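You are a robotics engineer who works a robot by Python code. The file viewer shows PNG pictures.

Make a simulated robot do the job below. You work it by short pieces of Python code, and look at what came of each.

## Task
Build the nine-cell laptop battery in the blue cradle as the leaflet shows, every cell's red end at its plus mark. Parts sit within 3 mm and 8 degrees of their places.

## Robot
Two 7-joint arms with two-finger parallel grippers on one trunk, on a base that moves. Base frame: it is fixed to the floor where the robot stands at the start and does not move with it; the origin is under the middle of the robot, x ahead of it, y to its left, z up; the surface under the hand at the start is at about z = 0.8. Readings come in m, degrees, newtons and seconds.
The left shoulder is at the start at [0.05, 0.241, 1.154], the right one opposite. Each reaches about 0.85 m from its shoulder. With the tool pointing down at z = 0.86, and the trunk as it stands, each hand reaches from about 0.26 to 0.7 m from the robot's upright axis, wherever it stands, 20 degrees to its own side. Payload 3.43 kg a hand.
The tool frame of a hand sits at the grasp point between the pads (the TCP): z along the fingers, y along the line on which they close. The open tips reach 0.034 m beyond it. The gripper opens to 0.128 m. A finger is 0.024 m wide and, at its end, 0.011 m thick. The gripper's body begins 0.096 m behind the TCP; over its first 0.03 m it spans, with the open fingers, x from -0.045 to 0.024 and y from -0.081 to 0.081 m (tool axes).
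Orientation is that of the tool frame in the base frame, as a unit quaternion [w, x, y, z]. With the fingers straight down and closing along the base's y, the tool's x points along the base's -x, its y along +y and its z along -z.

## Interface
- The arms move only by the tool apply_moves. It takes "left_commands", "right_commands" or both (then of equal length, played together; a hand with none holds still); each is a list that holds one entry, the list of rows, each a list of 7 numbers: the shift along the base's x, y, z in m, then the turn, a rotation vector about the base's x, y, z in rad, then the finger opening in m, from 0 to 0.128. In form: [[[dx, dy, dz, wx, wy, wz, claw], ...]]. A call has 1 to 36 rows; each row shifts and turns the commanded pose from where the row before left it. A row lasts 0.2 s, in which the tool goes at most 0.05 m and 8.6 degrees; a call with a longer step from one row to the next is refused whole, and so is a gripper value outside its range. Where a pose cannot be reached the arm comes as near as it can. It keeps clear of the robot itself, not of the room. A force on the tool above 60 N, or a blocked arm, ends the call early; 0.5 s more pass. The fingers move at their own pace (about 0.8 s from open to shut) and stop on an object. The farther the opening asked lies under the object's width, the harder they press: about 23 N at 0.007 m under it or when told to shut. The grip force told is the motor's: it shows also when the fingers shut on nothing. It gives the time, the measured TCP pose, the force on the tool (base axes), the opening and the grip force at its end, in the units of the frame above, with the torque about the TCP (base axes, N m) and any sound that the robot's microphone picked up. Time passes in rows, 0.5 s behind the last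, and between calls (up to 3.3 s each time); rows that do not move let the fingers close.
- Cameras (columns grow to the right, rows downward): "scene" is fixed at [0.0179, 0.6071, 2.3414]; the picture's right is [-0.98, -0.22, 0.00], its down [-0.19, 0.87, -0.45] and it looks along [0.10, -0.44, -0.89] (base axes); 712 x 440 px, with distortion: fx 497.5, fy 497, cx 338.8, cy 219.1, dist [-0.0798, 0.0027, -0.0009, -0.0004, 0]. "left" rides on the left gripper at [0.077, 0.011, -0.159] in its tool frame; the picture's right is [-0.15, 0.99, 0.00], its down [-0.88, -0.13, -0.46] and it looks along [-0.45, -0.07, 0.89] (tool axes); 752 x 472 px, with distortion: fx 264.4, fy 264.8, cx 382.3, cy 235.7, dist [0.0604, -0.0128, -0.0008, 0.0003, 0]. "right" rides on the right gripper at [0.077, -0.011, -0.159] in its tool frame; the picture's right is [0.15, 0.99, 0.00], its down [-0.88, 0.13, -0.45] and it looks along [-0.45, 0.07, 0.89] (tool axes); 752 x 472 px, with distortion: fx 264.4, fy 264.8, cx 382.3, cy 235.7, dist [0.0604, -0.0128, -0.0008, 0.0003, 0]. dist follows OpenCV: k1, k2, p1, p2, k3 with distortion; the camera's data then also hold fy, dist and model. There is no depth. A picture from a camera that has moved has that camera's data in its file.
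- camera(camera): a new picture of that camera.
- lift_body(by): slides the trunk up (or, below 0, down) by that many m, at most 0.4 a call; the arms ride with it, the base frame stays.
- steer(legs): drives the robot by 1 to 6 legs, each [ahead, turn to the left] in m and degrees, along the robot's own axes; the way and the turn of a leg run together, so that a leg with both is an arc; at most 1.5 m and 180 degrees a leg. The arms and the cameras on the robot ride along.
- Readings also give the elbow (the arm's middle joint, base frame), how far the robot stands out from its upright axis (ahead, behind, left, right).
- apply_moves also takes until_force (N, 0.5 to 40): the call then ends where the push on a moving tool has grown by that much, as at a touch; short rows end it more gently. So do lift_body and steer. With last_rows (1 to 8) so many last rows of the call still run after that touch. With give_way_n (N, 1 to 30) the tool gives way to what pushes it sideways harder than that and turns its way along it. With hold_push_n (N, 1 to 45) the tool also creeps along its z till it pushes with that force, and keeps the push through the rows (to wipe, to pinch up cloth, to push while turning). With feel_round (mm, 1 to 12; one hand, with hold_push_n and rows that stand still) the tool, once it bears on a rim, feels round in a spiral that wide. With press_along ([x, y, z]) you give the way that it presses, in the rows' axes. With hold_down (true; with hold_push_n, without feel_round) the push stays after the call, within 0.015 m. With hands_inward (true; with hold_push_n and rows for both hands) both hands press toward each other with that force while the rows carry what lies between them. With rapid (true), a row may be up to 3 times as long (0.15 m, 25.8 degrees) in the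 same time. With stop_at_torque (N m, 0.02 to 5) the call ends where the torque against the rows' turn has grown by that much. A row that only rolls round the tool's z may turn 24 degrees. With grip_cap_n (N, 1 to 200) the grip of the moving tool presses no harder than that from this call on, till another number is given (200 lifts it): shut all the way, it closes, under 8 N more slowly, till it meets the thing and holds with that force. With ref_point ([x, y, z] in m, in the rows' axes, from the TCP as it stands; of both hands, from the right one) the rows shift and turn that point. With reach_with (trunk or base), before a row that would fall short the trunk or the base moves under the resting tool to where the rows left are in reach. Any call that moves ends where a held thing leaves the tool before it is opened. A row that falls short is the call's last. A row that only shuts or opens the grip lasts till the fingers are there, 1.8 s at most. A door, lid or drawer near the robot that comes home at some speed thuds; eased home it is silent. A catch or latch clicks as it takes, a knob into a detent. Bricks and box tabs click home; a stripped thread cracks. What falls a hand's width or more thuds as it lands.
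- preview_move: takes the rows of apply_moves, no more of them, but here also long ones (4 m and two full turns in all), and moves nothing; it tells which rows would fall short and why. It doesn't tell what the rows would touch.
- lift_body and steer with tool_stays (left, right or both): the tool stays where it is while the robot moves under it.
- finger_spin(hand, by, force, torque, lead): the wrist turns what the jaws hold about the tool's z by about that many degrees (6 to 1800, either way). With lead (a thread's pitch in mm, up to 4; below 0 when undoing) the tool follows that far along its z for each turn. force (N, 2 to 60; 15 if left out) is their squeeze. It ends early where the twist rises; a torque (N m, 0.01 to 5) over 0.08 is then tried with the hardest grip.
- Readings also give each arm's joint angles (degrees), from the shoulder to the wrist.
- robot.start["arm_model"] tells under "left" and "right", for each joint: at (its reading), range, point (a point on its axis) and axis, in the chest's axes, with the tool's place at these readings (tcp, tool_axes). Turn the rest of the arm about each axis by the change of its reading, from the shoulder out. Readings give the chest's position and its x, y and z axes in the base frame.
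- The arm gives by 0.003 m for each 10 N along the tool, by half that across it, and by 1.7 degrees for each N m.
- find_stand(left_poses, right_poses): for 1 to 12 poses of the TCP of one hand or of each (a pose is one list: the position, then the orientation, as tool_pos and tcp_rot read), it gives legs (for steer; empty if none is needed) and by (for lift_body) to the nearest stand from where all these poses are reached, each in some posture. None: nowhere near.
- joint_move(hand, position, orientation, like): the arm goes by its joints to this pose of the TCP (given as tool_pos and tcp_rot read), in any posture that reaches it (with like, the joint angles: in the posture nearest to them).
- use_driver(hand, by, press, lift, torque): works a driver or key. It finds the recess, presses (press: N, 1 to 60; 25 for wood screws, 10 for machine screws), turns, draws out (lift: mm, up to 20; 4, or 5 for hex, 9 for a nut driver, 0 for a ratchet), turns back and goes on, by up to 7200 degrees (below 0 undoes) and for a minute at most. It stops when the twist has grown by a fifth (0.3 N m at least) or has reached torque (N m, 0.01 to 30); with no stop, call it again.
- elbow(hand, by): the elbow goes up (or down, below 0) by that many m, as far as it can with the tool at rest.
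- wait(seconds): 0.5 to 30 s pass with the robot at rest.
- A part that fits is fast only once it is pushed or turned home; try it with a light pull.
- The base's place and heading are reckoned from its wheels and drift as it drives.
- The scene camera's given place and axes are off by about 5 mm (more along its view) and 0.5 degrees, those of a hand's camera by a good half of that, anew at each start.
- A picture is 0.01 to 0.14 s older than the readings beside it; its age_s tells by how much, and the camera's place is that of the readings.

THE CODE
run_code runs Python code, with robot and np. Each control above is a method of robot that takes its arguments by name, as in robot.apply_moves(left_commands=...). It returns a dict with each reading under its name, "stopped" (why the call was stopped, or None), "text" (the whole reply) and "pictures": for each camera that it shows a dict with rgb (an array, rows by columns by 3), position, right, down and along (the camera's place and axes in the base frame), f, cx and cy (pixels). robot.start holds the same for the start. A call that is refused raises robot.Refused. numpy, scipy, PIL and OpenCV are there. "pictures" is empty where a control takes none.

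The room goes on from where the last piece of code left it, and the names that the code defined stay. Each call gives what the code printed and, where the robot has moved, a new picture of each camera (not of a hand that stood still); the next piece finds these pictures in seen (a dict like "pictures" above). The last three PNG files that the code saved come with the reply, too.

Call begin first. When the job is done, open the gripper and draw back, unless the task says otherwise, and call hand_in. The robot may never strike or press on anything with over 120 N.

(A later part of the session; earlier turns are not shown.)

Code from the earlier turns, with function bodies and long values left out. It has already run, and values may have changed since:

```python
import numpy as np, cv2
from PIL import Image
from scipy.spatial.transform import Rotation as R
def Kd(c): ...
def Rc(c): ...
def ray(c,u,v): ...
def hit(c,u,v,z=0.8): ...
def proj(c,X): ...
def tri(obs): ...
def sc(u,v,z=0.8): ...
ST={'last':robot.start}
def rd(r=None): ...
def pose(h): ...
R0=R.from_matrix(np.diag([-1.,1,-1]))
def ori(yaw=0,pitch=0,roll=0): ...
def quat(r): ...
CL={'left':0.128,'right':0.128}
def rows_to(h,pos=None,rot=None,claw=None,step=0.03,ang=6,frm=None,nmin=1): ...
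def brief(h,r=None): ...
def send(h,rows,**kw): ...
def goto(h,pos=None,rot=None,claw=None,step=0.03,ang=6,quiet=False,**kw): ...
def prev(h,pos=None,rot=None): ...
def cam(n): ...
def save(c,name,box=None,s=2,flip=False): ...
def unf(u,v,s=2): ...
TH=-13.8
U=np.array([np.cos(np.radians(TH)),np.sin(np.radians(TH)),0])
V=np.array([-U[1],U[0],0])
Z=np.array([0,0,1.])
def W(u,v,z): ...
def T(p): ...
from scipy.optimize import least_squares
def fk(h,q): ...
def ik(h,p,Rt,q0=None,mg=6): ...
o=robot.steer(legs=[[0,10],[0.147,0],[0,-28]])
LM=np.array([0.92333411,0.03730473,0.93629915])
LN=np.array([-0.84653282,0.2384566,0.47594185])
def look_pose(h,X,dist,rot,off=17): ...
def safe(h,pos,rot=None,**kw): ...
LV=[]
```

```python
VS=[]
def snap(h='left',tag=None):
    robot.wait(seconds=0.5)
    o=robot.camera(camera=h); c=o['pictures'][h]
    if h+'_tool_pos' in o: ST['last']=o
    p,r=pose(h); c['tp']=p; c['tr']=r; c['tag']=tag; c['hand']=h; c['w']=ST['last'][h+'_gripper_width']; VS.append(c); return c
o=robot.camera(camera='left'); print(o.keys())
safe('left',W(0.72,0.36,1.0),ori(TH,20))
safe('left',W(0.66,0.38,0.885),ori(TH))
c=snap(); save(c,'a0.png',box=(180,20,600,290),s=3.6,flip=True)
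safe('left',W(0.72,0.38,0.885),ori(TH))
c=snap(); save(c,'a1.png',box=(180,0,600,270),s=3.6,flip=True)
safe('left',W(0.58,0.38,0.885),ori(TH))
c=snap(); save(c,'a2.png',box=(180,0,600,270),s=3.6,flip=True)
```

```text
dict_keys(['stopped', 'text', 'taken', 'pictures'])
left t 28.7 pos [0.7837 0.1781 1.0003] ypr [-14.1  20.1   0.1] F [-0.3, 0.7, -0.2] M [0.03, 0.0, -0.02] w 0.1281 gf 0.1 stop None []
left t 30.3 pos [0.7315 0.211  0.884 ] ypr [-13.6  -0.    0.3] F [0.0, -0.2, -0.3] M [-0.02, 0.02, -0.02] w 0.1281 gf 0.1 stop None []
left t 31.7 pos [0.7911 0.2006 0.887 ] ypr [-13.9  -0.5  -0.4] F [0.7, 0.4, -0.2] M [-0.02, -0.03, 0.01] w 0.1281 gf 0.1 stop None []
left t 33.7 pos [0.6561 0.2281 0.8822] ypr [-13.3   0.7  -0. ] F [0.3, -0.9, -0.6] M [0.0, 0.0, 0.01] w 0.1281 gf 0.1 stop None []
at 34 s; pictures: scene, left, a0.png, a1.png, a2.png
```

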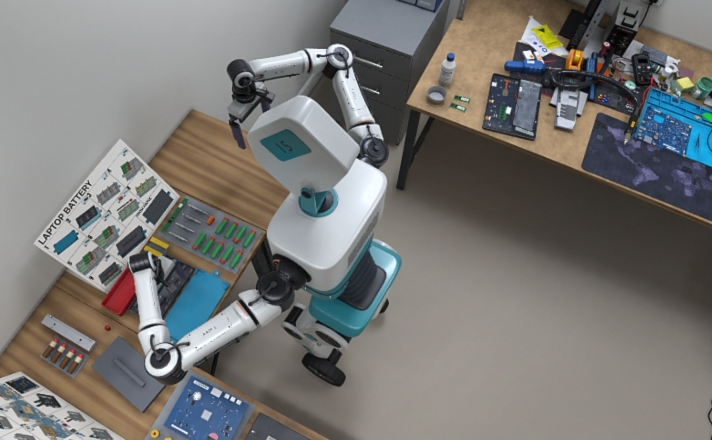

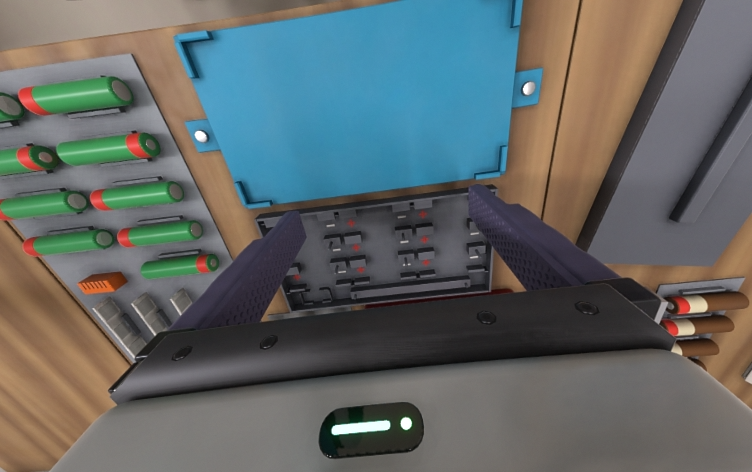

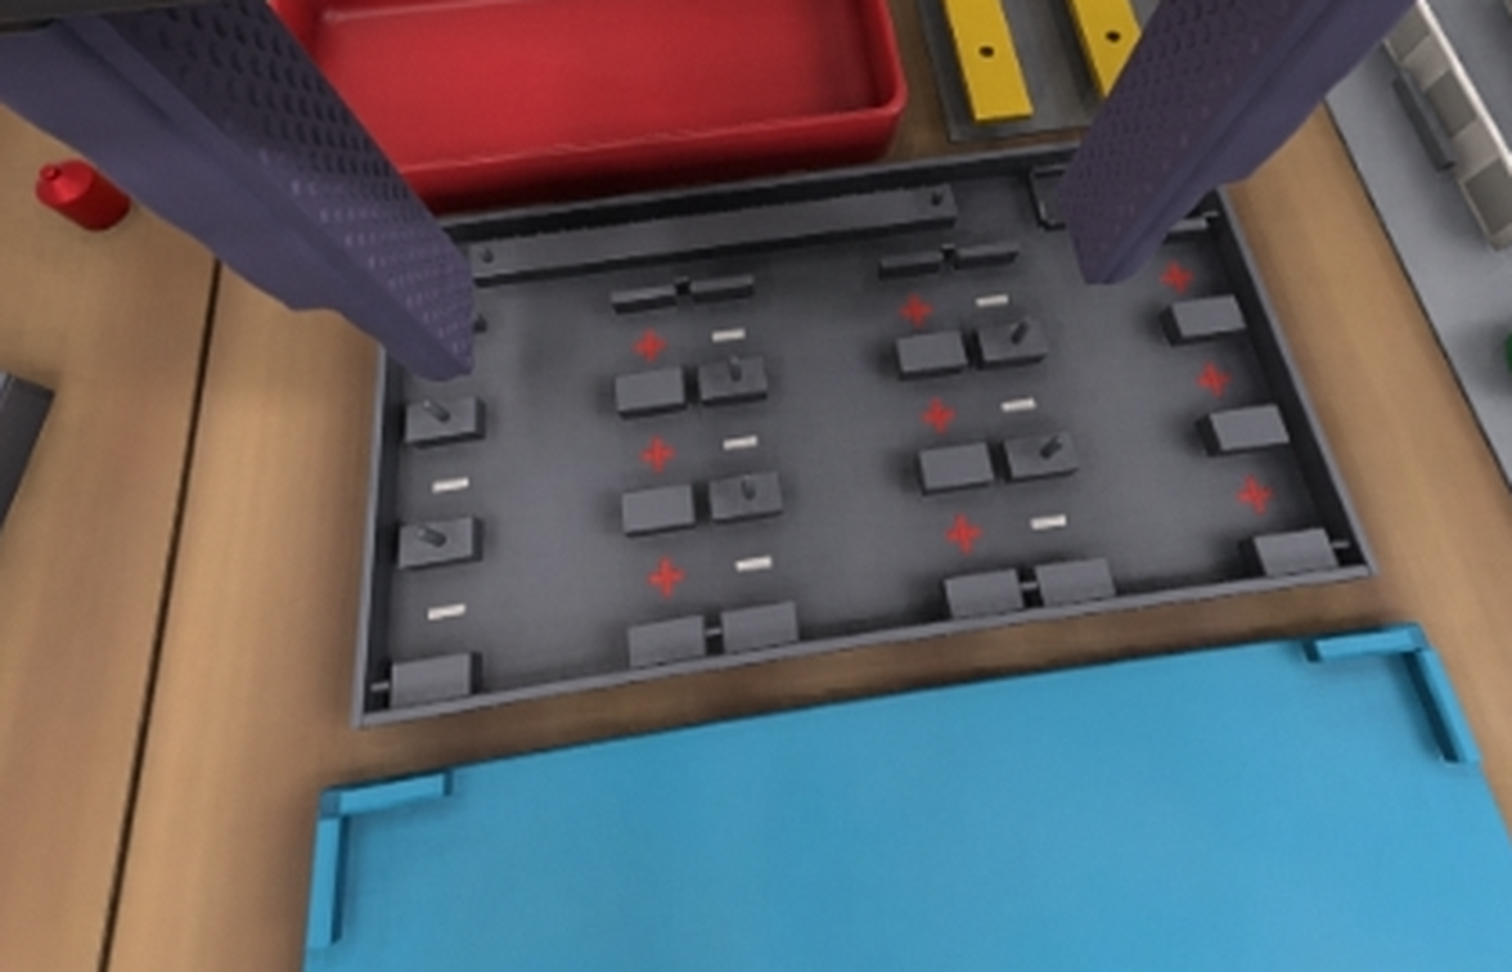

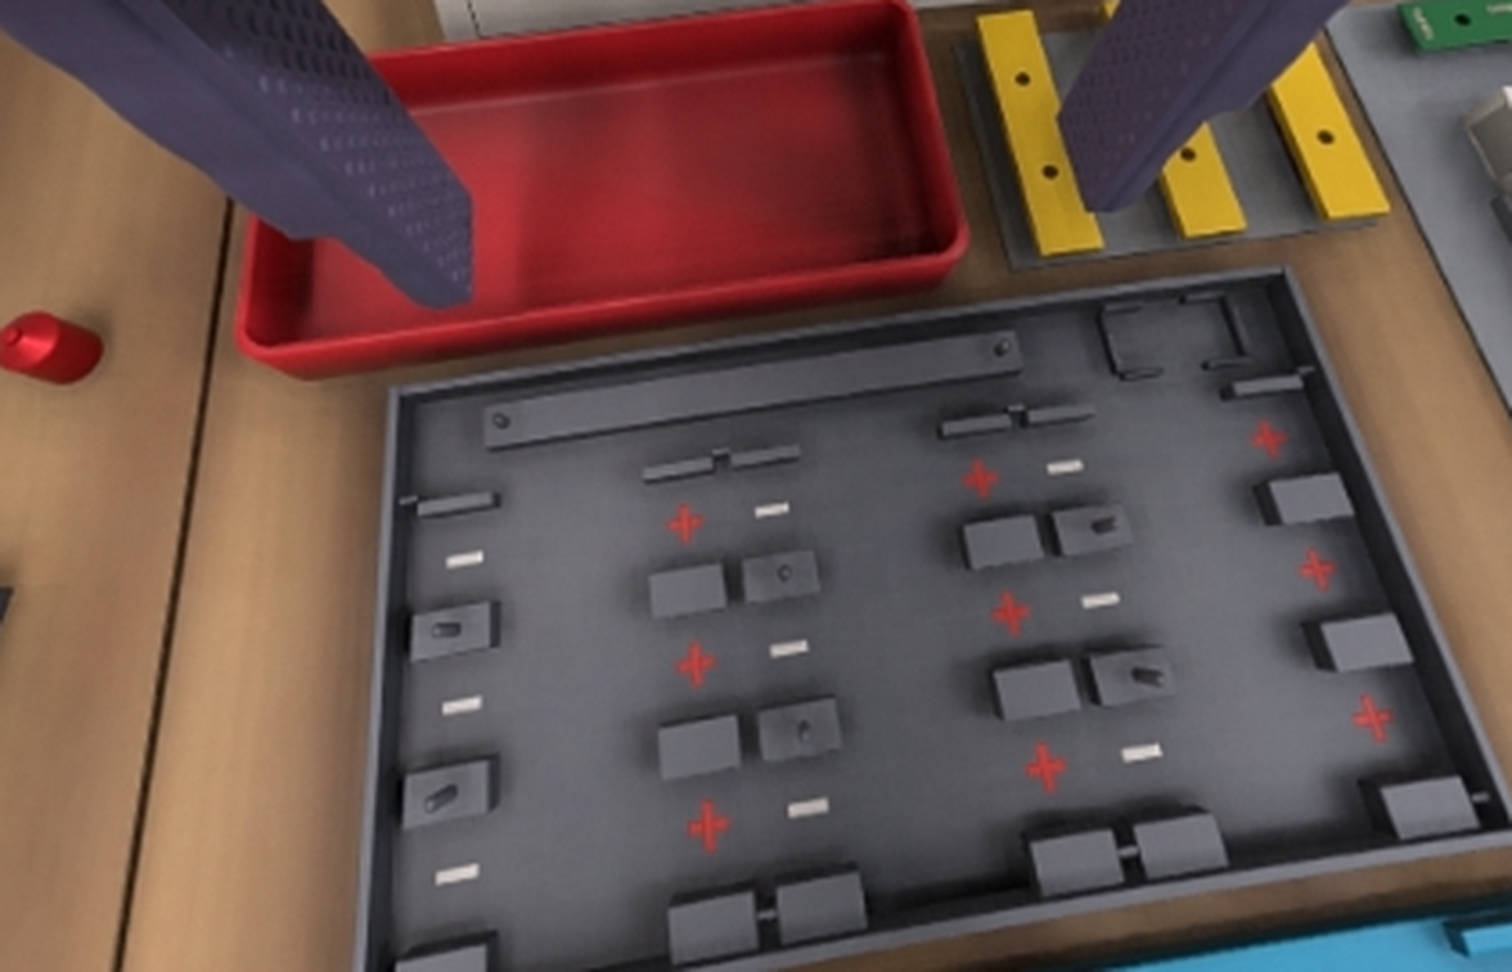

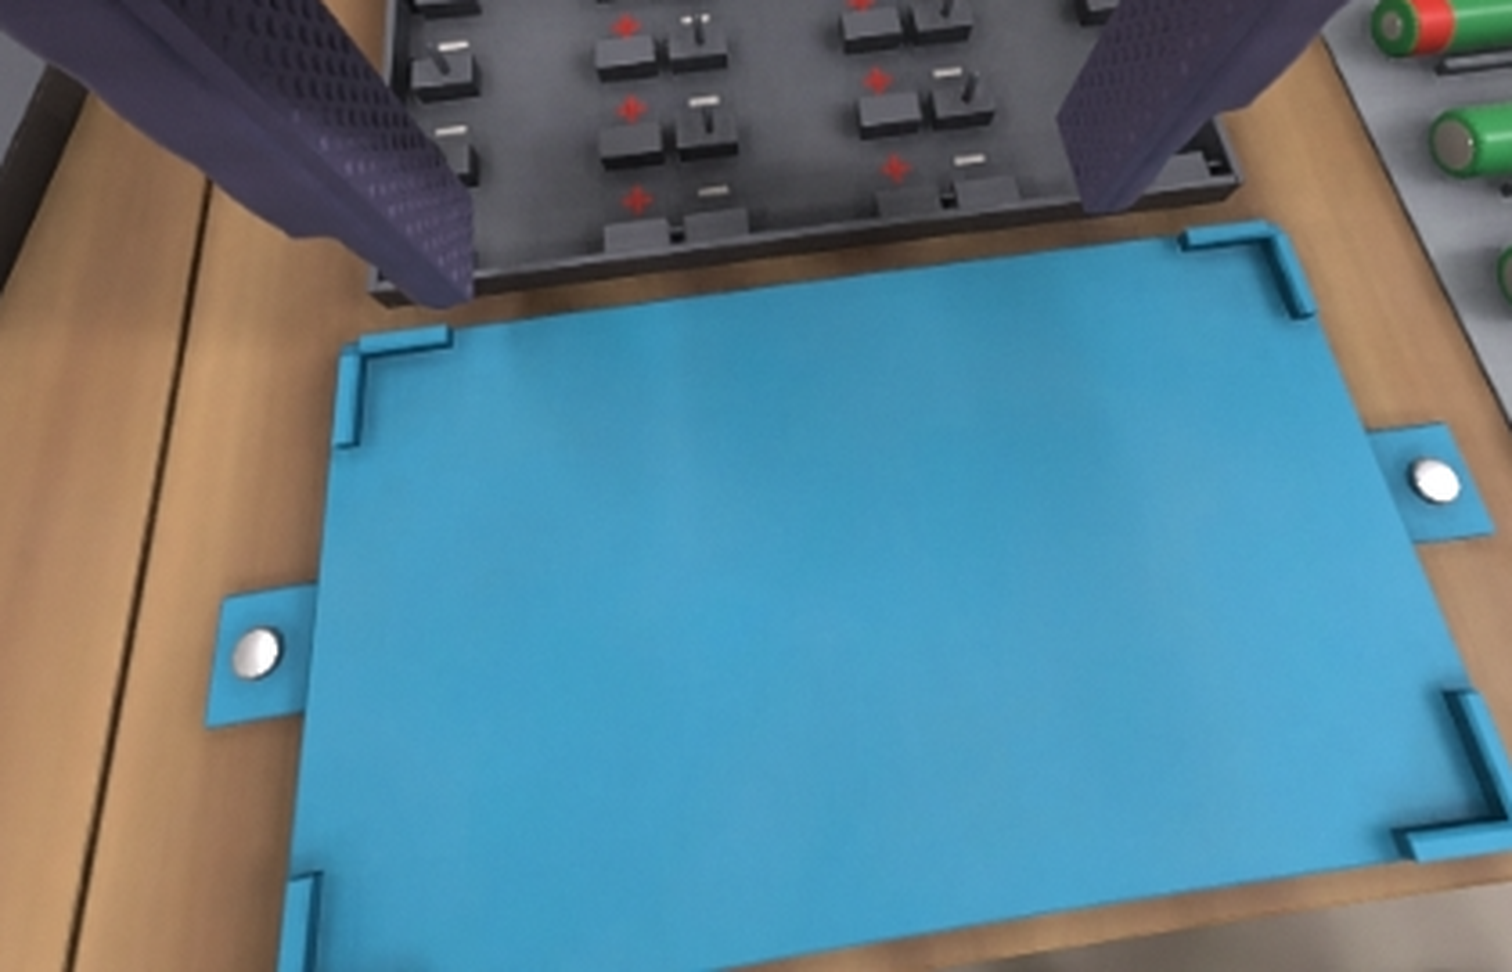

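```python
def wait(t=0.5):
    o=robot.wait(seconds=t); ST['last']=o; return o
def tp(h='left'): return T(pose(h)[0])
for i in range(3):
    o=wait(0.5); print(tp().round(4),o['left_tcp_rot'],o['chest position'],o['robot x, y, heading'])
print(o['text'])
p0=pose('left')[0]
for d in ([0.03,0,0],[0,0.03,0],[0,0,0.03],[-0.03,0,0],[0,-0.03,0],[0,0,-0.03],[0,0,0]):
    o=send('left',[[*d,0,0,0,0.128]]); a=pose('left')[0]-p0
    o=wait(0.5); b=pose('left')[0]-p0
    o=wait(1); c=pose('left')[0]-p0
    print(d,a.round(4),b.round(4),c.round(4),o['left_tcp_rot'],o['chest position'])
```

```text
[0.5828 0.378  0.8822] [0.006, 0.117, 0.993, -0.001] [0.1461, 0.026, 1.155] [0.1418, 0.0275, -18.8]
[0.5828 0.378  0.8822] [0.006, 0.117, 0.993, -0.001] [0.1461, 0.026, 1.155] [0.1418, 0.0275, -18.8]
[0.5828 0.378  0.8822] [0.006, 0.117, 0.993, -0.001] [0.1461, 0.026, 1.155] [0.1418, 0.0275, -18.8]
time: 35.8
left_tool_pos: [0.6562, 0.2281, 0.8822]
left_tcp_rot: [0.006, 0.117, 0.993, -0.001]
left_wrist_force: [-0.4, 0.5, -0.4]
left_mean force: [-0.58, 0.0, 0.03]
left_moment: [0.01, 0.03, 0.01]
left_gripper_width: 0.1281
left_finger_force: 0.0
left_joint angles: [91.3, 70.7, -98.6, 109.6, -92.5, 82.5, -135.6]
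left_elbow: [0.4754, 0.4678, 1.1558]
right_tool_pos: [0.5059, -0.3064, 1.0819]
right_tcp_rot: [-0.002, 0.166, 0.986, -0.002]
right_wrist_force: [0.1, -0.5, -0.1]
right_mean force: [0.12, 0.45, -0.09]
right_moment: [0.01, -0.01, -0.01]
right_gripper_width: 0.128
right_finger_force: 0.1
right_joint angles: [110.6, 42.0, -88.0, 97.7, -72.5, 103.6, -121.6]
right_elbow: [0.27, -0.4752, 1.2448]
trunk travel left (down, up): [-0.326, 0.075]
robot x, y, heading: [0.1418, 0.0275, -18.8]
stands out: [0.495, 0.28, 0.591, 0.496]
chest position: [0.1461, 0.026, 1.155]
chest axes: [[0.9469, -0.3216, 0.0], [0.3216, 0.9469, 0.0], [0.0, 0.0, 1.0]]
[0.03, 0, 0] [0.0283 0.0022 0.0014] [0.0283 0.0023 0.0013] [0.0283 0.0023 0.0013] [0.006, 0.117, 0.993, -0.001] [0.1461, 0.026, 1.155]
[0, 0.03, 0] [0.027  0.032  0.0027] [0.0269 0.032  0.0027] [0.027  0.032  0.0027] [0.006, 0.117, 0.993, -0.001] [0.1461, 0.026, 1.155]
[0, 0, 0.03] [0.028  0.0314 0.0314] [0.0301 0.0316 0.0316] [0.03   0.0316 0.0315] [0.006, 0.117, 0.993, -0.001] [0.1465, 0.0248, 1.1603]
[-0.03, 0, 0] [0.0005 0.0306 0.0326] [0.0007 0.0305 0.0324] [0.0007 0.0305 0.0324] [0.005, 0.117, 0.993, 0.0] [0.146, 0.0258, 1.1545]
[0, -0.03, 0] [0.0003 0.001  0.0316] [0.0005 0.0006 0.0315] [0.0005 0.0008 0.0315] [0.005, 0.117, 0.993, 0.0] [0.146, 0.0258, 1.1545]
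[0, 0, -0.03] [-0.0004 -0.0008  0.001 ] [-0.0005 -0.0008  0.0012] [-0.0005 -0.0007  0.0012] [0.005, 0.117, 0.993, 0.0] [0.146, 0.0258, 1.1545]
[0, 0, 0] [-0.0005 -0.0007  0.0012] [-0.0005 -0.0007  0.0012] [-0.0005 -0.0007  0.0012] [0.005, 0.117, 0.993, 0.0] [0.146, 0.0258, 1.1545]
at 50 s; pictures: scene
```

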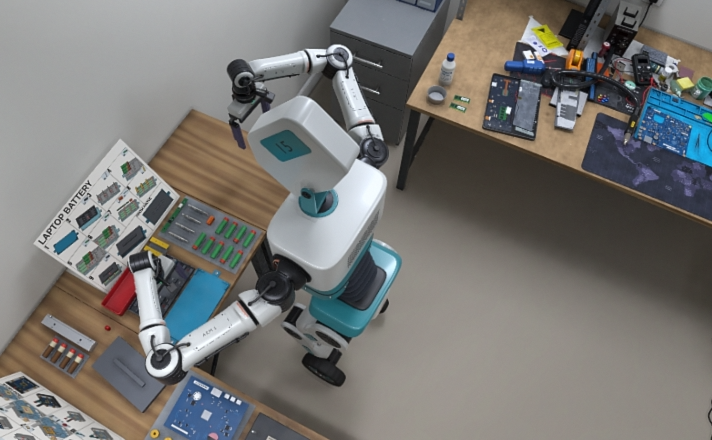

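```python
p0=pose('left')[0]; cum=np.zeros(3)
for d in [[0.001,0,0]]*4+[[-0.001,0,0]]*4+[[0,0.001,0]]*4+[[0,-0.001,0]]*4+[[0,0,0.001]]*4+[[0,0,-0.001]]*4:
    o=send('left',[[*d,0,0,0,0.128]]); a=pose('left')[0]-p0; cum+=d
    print((cum*1e3).round(1),(a*1e3).round(1),o['left_tcp_rot'],o['chest position'])
```

```text
[1. 0. 0.] [ 1.5  0.2 -0.1] [0.005, 0.117, 0.993, 0.0] [0.146, 0.0259, 1.1545]
[2. 0. 0.] [ 1.5  0.1 -0.1] [0.005, 0.117, 0.993, 0.0] [0.146, 0.0258, 1.1545]
[3. 0. 0.] [ 2.9  0.6 -1.3] [0.005, 0.117, 0.993, 0.0] [0.146, 0.0258, 1.1545]
[4. 0. 0.] [ 2.8  0.5 -1.4] [0.005, 0.117, 0.993, 0.0] [0.146, 0.0258, 1.1545]
[3. 0. 0.] [ 2.7  0.5 -1.4] [0.005, 0.117, 0.993, 0.0] [0.146, 0.0258, 1.1545]
[2. 0. 0.] [ 1.7  0.8 -1.8] [0.005, 0.117, 0.993, 0.0] [0.146, 0.0259, 1.1545]
[1. 0. 0.] [-1.  0. -1.] [0.005, 0.117, 0.993, 0.0] [0.146, 0.0258, 1.1545]
[0. 0. 0.] [-1.1  0.6 -0.7] [0.005, 0.117, 0.993, 0.0] [0.146, 0.0258, 1.1545]
[0. 1. 0.] [-1.4  1.4 -1.5] [0.005, 0.117, 0.993, 0.0] [0.146, 0.0259, 1.1545]
[0. 2. 0.] [-0.4  2.1 -0.7] [0.005, 0.117, 0.993, 0.0] [0.146, 0.0259, 1.1545]
[0. 3. 0.] [-1.9  3.4 -2. ] [0.005, 0.117, 0.993, 0.0] [0.146, 0.0259, 1.1545]
[0. 4. 0.] [-1.   5.4 -1.3] [0.005, 0.117, 0.993, 0.0] [0.146, 0.0259, 1.1545]
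[0. 3. 0.] [-2.1  3.8 -2.1] [0.005, 0.117, 0.993, 0.001] [0.146, 0.0258, 1.1545]
[0. 2. 0.] [-1.3  3.1 -1.9] [0.004, 0.117, 0.993, 0.0] [0.1461, 0.0258, 1.1545]
[0. 1. 0.] [-1.4  1.5 -2.5] [0.005, 0.117, 0.993, 0.0] [0.146, 0.0258, 1.1545]
[0. 0. 0.] [-1.2  0.6 -2.3] [0.005, 0.117, 0.993, 0.0] [0.146, 0.0258, 1.1545]
[0. 0. 1.] [-1.   1.2 -0.2] [0.005, 0.117, 0.993, 0.0] [0.146, 0.0258, 1.1545]
[0. 0. 2.] [-0.9  1.2 -0.2] [0.005, 0.117, 0.993, 0.0] [0.146, 0.0258, 1.1545]
[0. 0. 3.] [-1.7  1.3  2.4] [0.005, 0.117, 0.993, 0.0] [0.146, 0.0258, 1.1545]
[0. 0. 4.] [-0.3  0.8  3.9] [0.005, 0.117, 0.993, 0.0] [0.146, 0.0258, 1.1545]
[0. 0. 3.] [-0.3  0.8  3.9] [0.005, 0.117, 0.993, 0.0] [0.146, 0.0259, 1.1545]
[0. 0. 2.] [-0.7  1.1  2.2] [0.005, 0.117, 0.993, 0.0] [0.146, 0.0258, 1.1545]
[0. 0. 1.] [-1.7  1.5  0. ] [0.005, 0.117, 0.993, 0.001] [0.146, 0.0258, 1.1545]
[0. 0. 0.] [-1.9  1.  -1.5] [0.005, 0.117, 0.993, 0.001] [0.146, 0.0259, 1.1545]
at 61 s; pictures: scene
```

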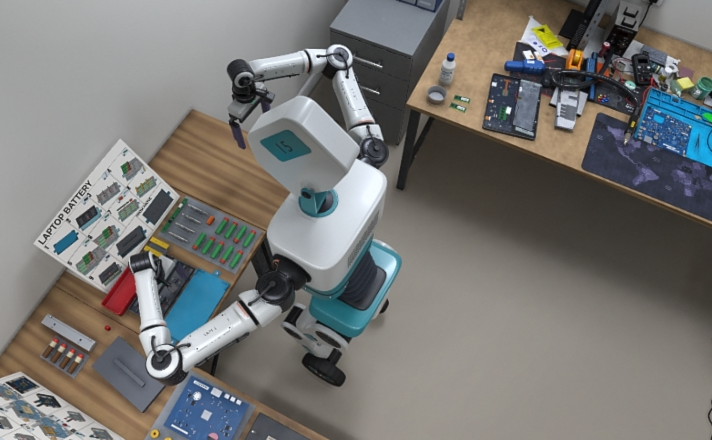

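```python
CMD={'left':[p0+np.array([-0.9,0.7,-1.2])*1e-3,pose('left')[1]],'right':list(pose('right'))}
LOG=[]
def send(h,rows,**kw):
    out=None
    for i in range(0,len(rows),36):
        rs=rows[i:i+36]
        out=robot.apply_moves(**{h+'_commands':[rs]},**kw)
        ST['last']=out; CL[h]=rs[-1][6]
        for r in rs:
            CMD[h][0]=CMD[h][0]+np.array(r[:3]); CMD[h][1]=R.from_rotvec(r[3:6])*CMD[h][1]
        if out['stopped'] or 'out of reach' in out['text'] or 'hold_push_n' in kw or 'give_way_n' in kw:
            CMD[h]=list(pose(h))
            if 'out of reach' in out['text']: print('OUT OF REACH',[l for l in out['text'].split('\n') if 'reach' in l])
            if out['stopped'] or 'out of reach' in out['text']: break
    return out
def rows_to(h,pos=None,rot=None,claw=None,step=0.03,ang=6,frm=None,nmin=1):
    p,r=frm if frm is not None else CMD[h]
    pos=p if pos is None else np.array(pos,float); rot=r if rot is None else rot
    d=pos-p; w=(rot*r.inv()).as_rotvec()
    n=int(max(nmin,np.ceil(np.linalg.norm(d)/step),np.ceil(np.degrees(np.linalg.norm(w))/ang)))
    c=CL[h] if claw is None else claw
    return [[*map(float,d/n),*map(float,w/n),float(c)] for _ in range(n)]
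def ypr(ro):
    e=(ro*R0.inv()).as_euler('ZYX',degrees=True); y=e[0]-TH
    if y<-50: y+=360
    return np.array([y,-e[1],e[2]])
def brief(h,r=None):
    r=r or ST['last']; p,ro=pose(h)
    ex=[l for l in r['text'].split('\n') if any(k in l.lower() for k in('sound','heard','click','thud','microphone'))]
    print(h[0],'t',r['time'],'uvz',(T(p)*1e3).round(1),'err',(T(p-CMD[h][0])*1e3).round(1),'ypr',ypr(ro).round(1),'F',T(r[h+'_wrist_force']).round(1),'w',r[h+'_gripper_width'],'gf',r[h+'_finger_force'],r['stopped'] or '',ex or '')
def O(yaw=0,pitch=0,roll=0): return ori(TH+yaw,pitch,roll)
def travel(h,pos,rot,claw=None,step=0.035,ang=8,quiet=False,**kw):
    """straight move; yaw goes the way that joint 7 allows"""
    p,r=CMD[h]; a=ypr(r); b=ypr(rot); pos=np.array(pos,float)
    n=int(max(1,np.ceil(np.linalg.norm(pos-p)/step),np.ceil(np.linalg.norm(b-a)/ang)))
    rows=[]; pp,rr=p,r; c=CL[h] if claw is None else claw
    for i in range(1,n+1):
        q=p+(pos-p)*i/n; ro=O(*(a+(b-a)*i/n))
        rows.append([*map(float,q-pp),*map(float,(ro*rr.inv()).as_rotvec()),float(c)]); pp,rr=q,ro
    for i in range(0,len(rows),36):
        o=robot.preview_move(**{h+'_commands':[rows[i:i+36]]})
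        if 'every row is in reach' not in o['text']:
            print('NOT MOVED',o['text']); raise RuntimeError('reach')
        out=send(h,rows[i:i+36],**kw)
        if out['stopped']: break
    if not quiet or out['stopped']: brief(h)
    return out
def snap(h='left',tag=None):
    wait(0.5)
    c=robot.camera(camera=h)['pictures'][h]
    p,r=pose(h); c['tp']=p; c['tr']=r; c['tag']=tag; c['hand']=h; c['w']=ST['last'][h+'_gripper_width']; c['cp']=CMD[h][0].copy(); c['cr']=CMD[h][1]; c['id']=len(VS); VS.append(c); return c
CAL=[]
for (u,v,z,y,p_,r_) in [(.70,.38,.885,0,0,0),(.68,.35,.92,-20,0,0),(.68,.41,.90,0,15,0),(.69,.38,.885,0,-12,8),(.67,.42,.885,45,0,0),(.635,.45,.885,90,0,0),(.635,.42,.92,90,12,0),(.635,.47,.89,90,-10,-10),(.58,.42,.885,135,0,0),(.57,.38,.885,180,0,0),(.58,.38,.91,180,-12,0),(.58,.33,.885,225,0,0),(.635,.31,.885,270,0,0),(.635,.33,.91,270,10,8)]:
    try:
        travel('left',W(u,v,z),O(y,p_,r_))
    except RuntimeError: continue
    CAL.append(snap())
ims=[cv2.resize(c['rgb'],(376,236),interpolation=cv2.INTER_AREA) for c in CAL]
while len(ims)%4: ims.append(ims[0]*0)
Image.fromarray(np.vstack([np.hstack(ims[i:i+4]) for i in range(0,len(ims),4)])).save('m.png')
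```

```text
l t 62.3 uvz [697.3 378.2 885.6] err [-2.7 -1.8  0.6] ypr [-0.1 -0.1 -0.2] F [-0.6  0.3 -0.4] w 0.1281 gf 0.2  
l t 63.8 uvz [680.1 348.3 920. ] err [ 0.1 -1.7  0. ] ypr [-20.   -0.    0.1] F [-0.2 -0.4  0.2] w 0.1281 gf 0.1  
l t 65.5 uvz [681.3 411.  900.6] err [1.3 1.  0.6] ypr [-0.2 14.8  0.1] F [-0.5  0.2 -0.2] w 0.1281 gf 0.1  
l t 67.3 uvz [689.6 380.5 885.3] err [-0.4  0.5  0.3] ypr [ -0.3 -12.4   8. ] F [-0.1 -0.   0.6] w 0.1281 gf 0.0  
l t 69.3 uvz [671.7 422.2 887.1] err [1.7 2.2 2.1] ypr [45.   0.2 -0.1] F [0.1 0.4 0.3] w 0.1281 gf 0.1  
l t 71.3 uvz [633.7 448.7 884.7] err [-1.3 -1.3 -0.3] ypr [90.  -0.4 -0.1] F [-0.7  0.3  0.9] w 0.1281 gf 0.0  
l t 72.6 uvz [633.9 418.5 918.2] err [-1.1 -1.5 -1.8] ypr [89.9 11.9 -0.1] F [-0.8 -0.3 -0.6] w 0.1281 gf 0.1  
l t 74.3 uvz [632.1 469.5 890.8] err [-2.9 -0.5  0.8] ypr [ 89.8 -10.  -10.4] F [-0.3  1.4 -0.1] w 0.1281 gf 0.2  
l t 76.4 uvz [579.  419.4 887.5] err [-1.  -0.6  2.5] ypr [135.  -0.   0.] F [1.1 0.4 0.2] w 0.1281 gf 0.1  
l t 78.4 uvz [570.7 379.7 887.3] err [ 0.7 -0.3  2.3] ypr [ 1.8e+02 -1.0e-01 -1.0e-01] F [ 0.  -0.1 -0.3] w 0.1281 gf 0.1  
l t 79.9 uvz [581.1 378.6 910.4] err [ 1.1 -1.4  0.4] ypr [ 1.798e+02 -1.210e+01 -1.000e-01] F [ 0.  -0.1 -0.2] w 0.1281 gf 0.1  
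l t 82.1 uvz [578.3 330.1 885.6] err [-1.7  0.1  0.6] ypr [225.   -0.   -0.5] F [ 0.9  0.6 -0.8] w 0.1281 gf 0.0  
l t 84.1 uvz [635.9 308.9 885.6] err [ 0.9 -1.1  0.6] ypr [ 2.7e+02 -3.0e-01 -2.0e-01] F [-0.3  0.   0.8] w 0.1281 gf 0.1  
l t 85.4 uvz [636.3 328.7 912.2] err [ 1.3 -1.3  2.2] ypr [270.    9.7   8.1] F [0.1 0.5 0.6] w 0.1281 gf 0.1
at 86 s; pictures: scene, left, m.png
```

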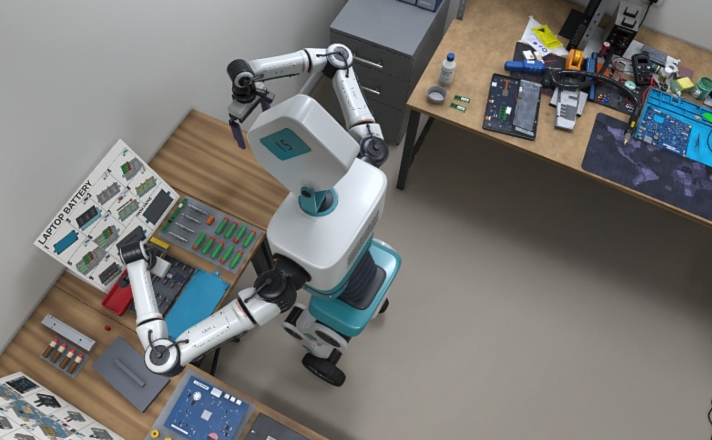

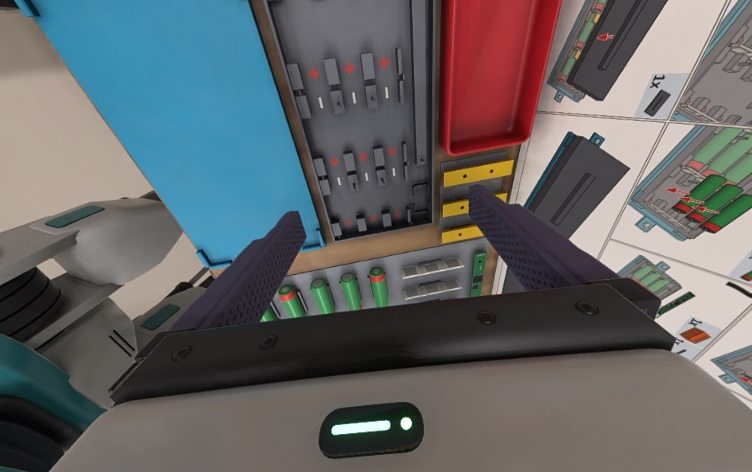

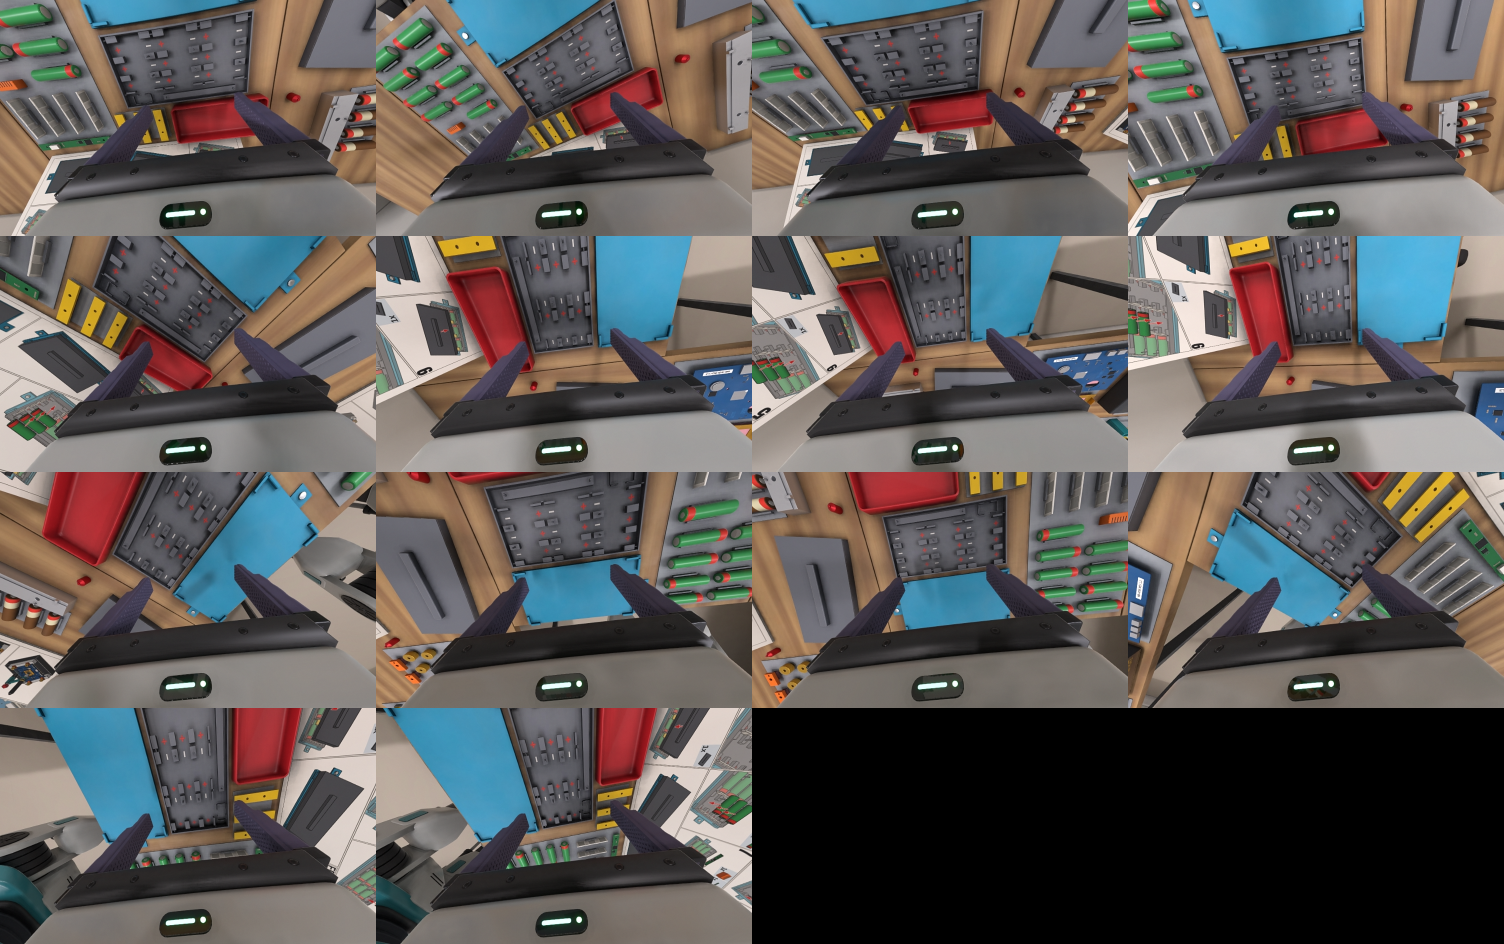

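```python
np.set_printoptions(suppress=True,linewidth=160)
def blobs(c,kind,zf=0.8,box=((.575,.69),(.27,.48))):
    im=c['rgb'].astype(float)
    if kind=='plus': m=im[...,0]-(im[...,1]+im[...,2])/2; th=22; m=m-np.median(m[m<15])*0
    else:
        g=im.min(2); m=g-cv2.medianBlur(g.astype(np.uint8),11); th=28
    n,lab,st,cen=cv2.connectedComponentsWithStats((m>th).astype(np.uint8))
    out=[]
    for i in range(1,n):
        if not (8<=st[i,4]<=150) or max(st[i,2],st[i,3])>20: continue
        mk=cv2.dilate((lab==i).astype(np.uint8),np.ones((3,3)))>0
        ring=(cv2.dilate(mk.astype(np.uint8),np.ones((3,3)))>0)&~mk
        w=np.clip(m-np.median(m[ring]),0,None)*mk; yy,xx=np.nonzero(mk); ww=w[yy,xx]
        if ww.sum()<=0: continue
        if kind=='minus' and im.min(2)[lab==i].max()<140: continue
        u,v=(xx*ww).sum()/ww.sum(),(yy*ww).sum()/ww.sum()
        X=T(hit(c,u,v,zf))
        if box[0][0]<X[0]<box[0][1] and box[1][0]<X[1]<box[1][1]: out.append((u,v,X[0],X[1],st[i,4]))
    return np.array(out)
for c in (CAL[0],CAL[9]):
  for k in('plus','minus'):
    b=blobs(c,k); print(k);print(b[np.lexsort((b[:,2].round(2),b[:,3].round(2)))].round(4))
```

```text
plus
[[235.1777 100.1161   0.6073   0.2716  81.    ]
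 [248.8386 137.7039   0.6356   0.2712  71.    ]
 [260.9233 170.8615   0.6639   0.271   59.    ]
 [322.064   87.4767   0.6079   0.3429  87.    ]
 [330.4042 126.2734   0.6361   0.3425  74.    ]
 [337.8782 160.3911   0.6644   0.3424  65.    ]
 [411.4802  72.4999   0.6084   0.4141  99.    ]
 [414.3038 113.2536   0.6367   0.4138  78.    ]
 [416.8766 148.8852   0.665    0.4137  69.    ]]
minus
[[296.4894  91.3059   0.6077   0.322   34.    ]
 [306.5322 129.7785   0.636    0.3218  29.    ]
 [315.3665 163.5311   0.6643   0.3216  28.    ]
 [384.9659  77.1778   0.6083   0.3933  36.    ]
 [389.5092 117.298    0.6365   0.3931  32.    ]
 [393.4607 152.4303   0.6648   0.3928  31.    ]
 [478.1438  60.4601   0.6088   0.4645  41.    ]
 [476.6349 102.8617   0.6371   0.4643  31.    ]
 [475.547  139.7908   0.6653   0.4642  29.    ]]
plus
[[419.4976 145.1728   0.6062   0.3411  71.    ]
 [417.1275 109.1435   0.6345   0.3409  84.    ]
 [414.4957  68.083    0.6627   0.3406  99.    ]
 [340.3102 156.8348   0.6067   0.4124  60.    ]
 [333.0466 122.4136   0.635    0.4121  77.    ]
 [324.7345  82.9788   0.6634   0.4119  91.    ]]
minus
[[443.545  141.5196   0.6059   0.3202  27.    ]
 [442.6662 104.9814   0.6343   0.3199  32.    ]
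 [441.5848  63.2653   0.6625   0.3199  44.    ]
 [363.1092 153.6139   0.6065   0.3916  26.    ]
 [357.2363 118.7857   0.6348   0.3913  30.    ]
 [350.4476  79.0817   0.6631   0.3912  37.    ]
 [285.4511 164.4696   0.6071   0.463   23.    ]
 [275.1602 130.7431   0.6354   0.4625  29.    ]
 [262.9454  92.4954   0.6637   0.4624  34.    ]]
at 86 s; pictures: none, as the robot has not moved
```

```python
TM=np.array([U,V,Z])
CAMP={'left':np.array([0.077,0.011,-0.159]),'right':np.array([0.077,-0.011,-0.159])}
# nominal camera in the tool frame, from the data
Rs=[];ts=[]
for c in CAL:
    Rs.append(c['tr'].inv()*R.from_matrix(Rc(c).T)); ts.append(c['tr'].inv().apply(np.array(c['position'])-c['tp']))
RN=R.concatenate(Rs).mean(); tN=np.mean(ts,0); print(RN.as_matrix().round(4),tN,np.std(ts,0),[round(np.degrees((r*RN.inv()).magnitude()),2) for r in Rs])
def toolT(c):
    """tool pose in bench axes from the picture's camera data"""
    Rw=TM@R.from_matrix(Rc(c).T).as_matrix(); Rt=Rw@RN.as_matrix().T
    return TM@np.array(c['position'])-Rt@tN, Rt
KL,DL=Kd(CAL[0])
def projT(pc,Rcw,X,K=None):
    Y=(np.atleast_2d(X)-pc)@Rcw
    x=Y[:,0]/Y[:,2];y=Y[:,1]/Y[:,2];r2=x*x+y*y;k1,k2,p1,p2,_=DL
    f=1+k1*r2+k2*r2*r2
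    xd=x*f+2*p1*x*y+p2*(r2+2*x*x); yd=y*f+p1*(r2+2*y*y)+2*p2*x*y
    K=KL if K is None else K
    return np.c_[K[0,0]*xd+K[0,2],K[1,1]*yd+K[1,2]]
def camT(pt,Rt,he,d=np.zeros(6)):
    Rt2=R.from_rotvec(d[3:]).as_matrix()@Rt
    return pt+d[:3]+Rt2@(tN+he[:3]), Rt2@R.from_rotvec(he[3:]).as_matrix()@RN.as_matrix()
def grid(g):
    u0,v0,z0,th,pu,pv,mo=g[:7]
    P_=np.array([[ (i-1)*pu,(j-1)*pv+s*mo,0] for s in(-1,1) for j in range(3) for i in range(3)])
    return P_@R.from_euler('z',th).as_matrix().T+[u0,v0,z0]
g0=np.array([0.6355,0.367,0.8,-0.005,0.0283,0.0712,0.0253]); G=grid(g0)
OB=[]
for vi,c in enumerate(CAL):
    for k,off in(('plus',0),('minus',9)):
        for b in blobs(c,k):
            d=np.linalg.norm(G[off:off+9,:2]-b[2:4],axis=1)
            if d.min()<0.004: OB.append((vi,off+d.argmin(),b[0],b[1]))
OB=np.array(OB); print(len(OB),np.bincount(OB[:,0].astype(int)))
TP=[toolT(c) for c in CAL]
def res(x,raw=False):
    he=x[:6]; G=grid(x[6:13]); D=x[13:].reshape(-1,6); r=[]
    for vi in range(len(CAL)):
        o=OB[OB[:,0]==vi]; pc,Rw=camT(*TP[vi],he,D[vi])
        r.append((projT(pc,Rw,G[o[:,1].astype(int)])-o[:,2:]).ravel())
    r=np.concatenate(r)
    if raw: return r
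    return np.r_[r/0.15,(D[:,:3]/0.0006).ravel(),(D[:,3:]/np.radians(0.1)).ravel(),he[:3]/0.003,he[3:]/np.radians(0.4)]
x0=np.r_[np.zeros(6),g0,np.zeros(6*len(CAL))]
so=least_squares(res,x0,loss='soft_l1',f_scale=2,x_scale=1e-3)
x=so.x; r=res(x,True); print('rms',r.std(),np.median(abs(r)))
sd=np.sqrt(np.diag(np.linalg.inv(so.jac.T@so.jac)))
print('he',x[:3]*1e3,np.degrees(x[3:6]),'sd',sd[:3]*1e3,np.degrees(sd[3:6]));print('grid',x[6:13],sd[6:13])
D=x[13:].reshape(-1,6)
for vi,c in enumerate(CAL): print((D[vi,:3]*1e3).round(2),np.degrees(D[vi,3:]).round(2),'true-cmd',((TP[vi][0]+D[vi,:3]-T(c['cp']))*1e3).round(2))
```

```text
[[-0.1462 -0.8807 -0.4506]
 [ 0.9893 -0.1301 -0.0667]
 [ 0.0002 -0.4555  0.8903]] [ 0.07655379  0.01112349 -0.15868143] [0.00070546 0.00093026 0.00093081] [np.float64(0.17), np.float64(0.07), np.float64(0.23), np.float64(0.05), np.float64(0.09), np.float64(0.13), np.float64(0.15), np.float64(0.11), np.float64(0.06), np.float64(0.11), np.float64(0.2), np.float64(0.19), np.float64(0.12), np.float64(0.05)]
227 [18 18 15 18 17 15 15 15 16 15 18 17 15 15]
rms 0.13365539820582864 0.03865664196527874
he [-0.27055778 -1.01798611 -0.26283908] [-0.17007768  0.11748536  0.21166061] sd [0.34699684 0.31878676 1.79053751] [0.05370526 0.06294036 0.26226476]
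grid [ 0.63600396  0.36783008  0.80303503 -0.01239975  0.02798802  0.07045276  0.02495684] [0.00020944 0.00022473 0.00134844 0.00458175 0.00023243 0.00058408 0.00020709]
[0.17 0.05 0.12] [-0.02  0.02 -0.05] true-cmd [-1.7  -1.52  0.95]
[-0.48 -0.44 -0.31] [-0.03 -0.01  0.05] true-cmd [ 0.85 -1.85  1.16]
[0.62 1.01 0.09] [ 0.01 -0.05  0.02] true-cmd [1.17 0.22 0.07]
[-0.22 -0.46 -0.01] [-0.07  0.01 -0.04] true-cmd [-0.39  0.32  0.67]
[ 0.37 -2.02 -0.46] [-0.04 -0.03 -0.01] true-cmd [0.67 1.46 1.9 ]
[-0.97 -0.2   0.14] [-0.06  0.02  0.06] true-cmd [-1.01 -0.85 -0.33]
[-0.34  0.27 -0.67] [ 0.01  0.01 -0.01] true-cmd [-0.69 -1.6  -0.17]
[-1.02 -0.08  0.39] [-0.03  0.05  0.02] true-cmd [-2.08  0.39 -0.19]
[-0.14  0.75  0.35] [-0.06  0.05  0.01] true-cmd [-1.28 -0.35  1.5 ]
[ 0.96  1.33 -0.06] [ 0.07 -0.04 -0.03] true-cmd [0.96 0.52 1.64]
[-0.07  0.58 -0.28] [ 0.    0.01 -0.04] true-cmd [ 0.48 -0.95  0.39]
[ 0.74 -0.36 -0.77] [-0.04 -0.   -0.04] true-cmd [-0.87 -0.49  0.49]
[ 0.93 -0.76  0.71] [-0.04 -0.05  0.01] true-cmd [ 0.47 -0.31  1.16]
[-0.49  0.    0.75] [-0.    0.02  0.05] true-cmd [ 1.16 -0.72  1.31]
at 86 s; pictures: none, as the robot has not moved
```

```python
for vi,c in enumerate(CAL): print('true-cam',(D[vi,:3]*1e3).round(2),'true-read',((TP[vi][0]+D[vi,:3]-T(c['tp']))*1e3).round(2), 'rot true-cmd',np.degrees((R.from_rotvec(D[vi,3:])*R.from_matrix(TP[vi][1])*(R.from_matrix(TM)*c['cr']).inv()).as_rotvec()).round(2))
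tN=CAMP['left'].copy()
def toolT(c):
    Rw=TM@R.from_matrix(Rc(c).T).as_matrix(); Rt=Rw@RN.as_matrix().T
    a=TM@np.array(c['position'])-Rt@tN
    return (a+T(c['tp']))/2, Rt
TP=[toolT(c) for c in CAL]
so=least_squares(res,x0,loss='soft_l1',f_scale=2,x_scale=1e-3)
x=so.x; sd=np.sqrt(np.diag(np.linalg.inv(so.jac.T@so.jac)))
print('he',x[:3]*1e3,np.degrees(x[3:6]),'sd',sd[:3]*1e3,np.degrees(sd[3:6]));print('grid',x[6:13],sd[6:13])
D=x[13:].reshape(-1,6); print(D[:,:3].std(0)*1e3,np.degrees(D[:,3:].std(0)))
HE=x[:6].copy(); GS=x[6:13].copy()
for vi,c in enumerate(CAL): c['pc'],c['Rw']=camT(*TP[vi],HE,D[vi])
def fr(u,v,th,z=0):
    return (np.array([u,v,z]),R.from_euler('z',th).as_matrix())
def ortho(c,F,z,a=(-.08,.08),b=(-.12,.12),res=0.00016,interp=cv2.INTER_CUBIC):
    """picture up = +a (u), picture left = +b (v)"""
    A=np.arange(a[1],a[0],-res);B=np.arange(b[1],b[0],-res)
    AA,BB=np.meshgrid(A,B,indexing='ij')
    X=np.c_[AA.ravel(),BB.ravel(),np.full(AA.size,z)]@F[1].T+F[0]
    p=projT(c['pc'],c['Rw'],X).reshape(*AA.shape,2).astype(np.float32)
    return cv2.remap(c['rgb'],p[...,0],p[...,1],interp)
def ticks(im,a,b,res,step=0.01,col=(255,255,0),gain=1.0,lines=False):
    im=np.clip(im.astype(float)*gain,0,255).astype(np.uint8).copy()
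    for t in np.arange(np.ceil(a[0]/step)*step,a[1],step):
        y=int(round((a[1]-t)/res)); cv2.line(im,(0,y),(10,y),col,1); cv2.putText(im,'%d'%round(t*1e3),(12,y+4),0,0.4,col,1)
        for s_ in np.arange(np.ceil(b[0]/step)*step,b[1],step):
            cv2.circle(im,(int(round((b[1]-s_)/res)),y),1,col,-1)
    for t in np.arange(np.ceil(b[0]/step)*step,b[1],step):
        x_=int(round((b[1]-t)/res)); cv2.line(im,(x_,0),(x_,10),col,1); cv2.putText(im,'%d'%round(t*1e3),(x_-12,22),0,0.4,col,1)
    return im
FS0=fr(GS[0],GS[1],GS[3],GS[2])
a=(-.06,.08);b=(-.12,.12)
for k,z in enumerate((0.0,0.008,0.014)):
    im=np.median([ortho(CAL[i],FS0,z,a,b) for i in (0,2,3,4,9,10,11,1)],0).astype(np.uint8)
    Image.fromarray(ticks(im,a,b,0.00016,gain=1.7)).save(f'a{k}.png')
```

```text
true-cam [0.17 0.05 0.12] true-read [1.11 0.16 0.15] rot true-cmd [-0.27 -0.18 -0.09]
true-cam [-0.48 -0.44 -0.31] true-read [ 0.6  -0.16  1.16] rot true-cmd [0.02 0.1  0.08]
true-cam [0.62 1.01 0.09] true-read [-0.05 -0.43 -0.43] rot true-cmd [ 0.16  0.37 -0.23]
true-cam [-0.22 -0.46 -0.01] true-read [-0.37 -0.04  0.47] rot true-cmd [ 0.07  0.3  -0.32]
true-cam [ 0.37 -2.02 -0.46] true-read [-1.28 -0.5  -0.2 ] rot true-cmd [ 0.02 -0.02 -0.21]
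true-cam [-0.97 -0.2   0.14] true-read [0.33 0.45 0.07] rot true-cmd [-0.42  0.02 -0.11]
true-cam [-0.34  0.27 -0.67] true-read [0.12 0.36 1.43] rot true-cmd [-0.28 -0.14 -0.08]
true-cam [-1.02 -0.08  0.39] true-read [0.21 0.19 0.21] rot true-cmd [-0.1  -0.2  -0.18]
true-cam [-0.14  0.75  0.35] true-read [-0.44  0.19 -0.8 ] rot true-cmd [-0.08 -0.01 -0.14]
true-cam [ 0.96  1.33 -0.06] true-read [ 0.18  0.71 -0.66] rot true-cmd [ 0.18 -0.15 -0.1 ]
true-cam [-0.07  0.58 -0.28] true-read [ 0.34  0.03 -0.61] rot true-cmd [ 0.14 -0.02 -0.05]
true-cam [ 0.74 -0.36 -0.77] true-read [ 0.85 -0.45 -0.21] rot true-cmd [ 0.18  0.2  -0.2 ]
true-cam [ 0.93 -0.76  0.71] true-read [-0.21  0.84  0.36] rot true-cmd [ 0.32 -0.01 -0.24]
true-cam [-0.49  0.    0.75] true-read [-0.11  0.62 -0.79] rot true-cmd [ 0.3   0.15 -0.03]
he [-0.49109051 -1.01134495  0.57374427] [-0.17185258  0.11307612  0.23214243] sd [0.34113863 0.305707   1.73655504] [0.05362973 0.06268837 0.26072912]
grid [ 0.63593906  0.36780319  0.80330286 -0.01276347  0.02788232  0.07018584  0.02486212] [0.00019731 0.00021328 0.00131034 0.00455452 0.00022471 0.00056469 0.00020025]
[0.40934874 0.49473004 0.31669378] [0.0326634  0.02581307 0.03544553]
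at 86 s; pictures: a0.png, a1.png, a2.png
```

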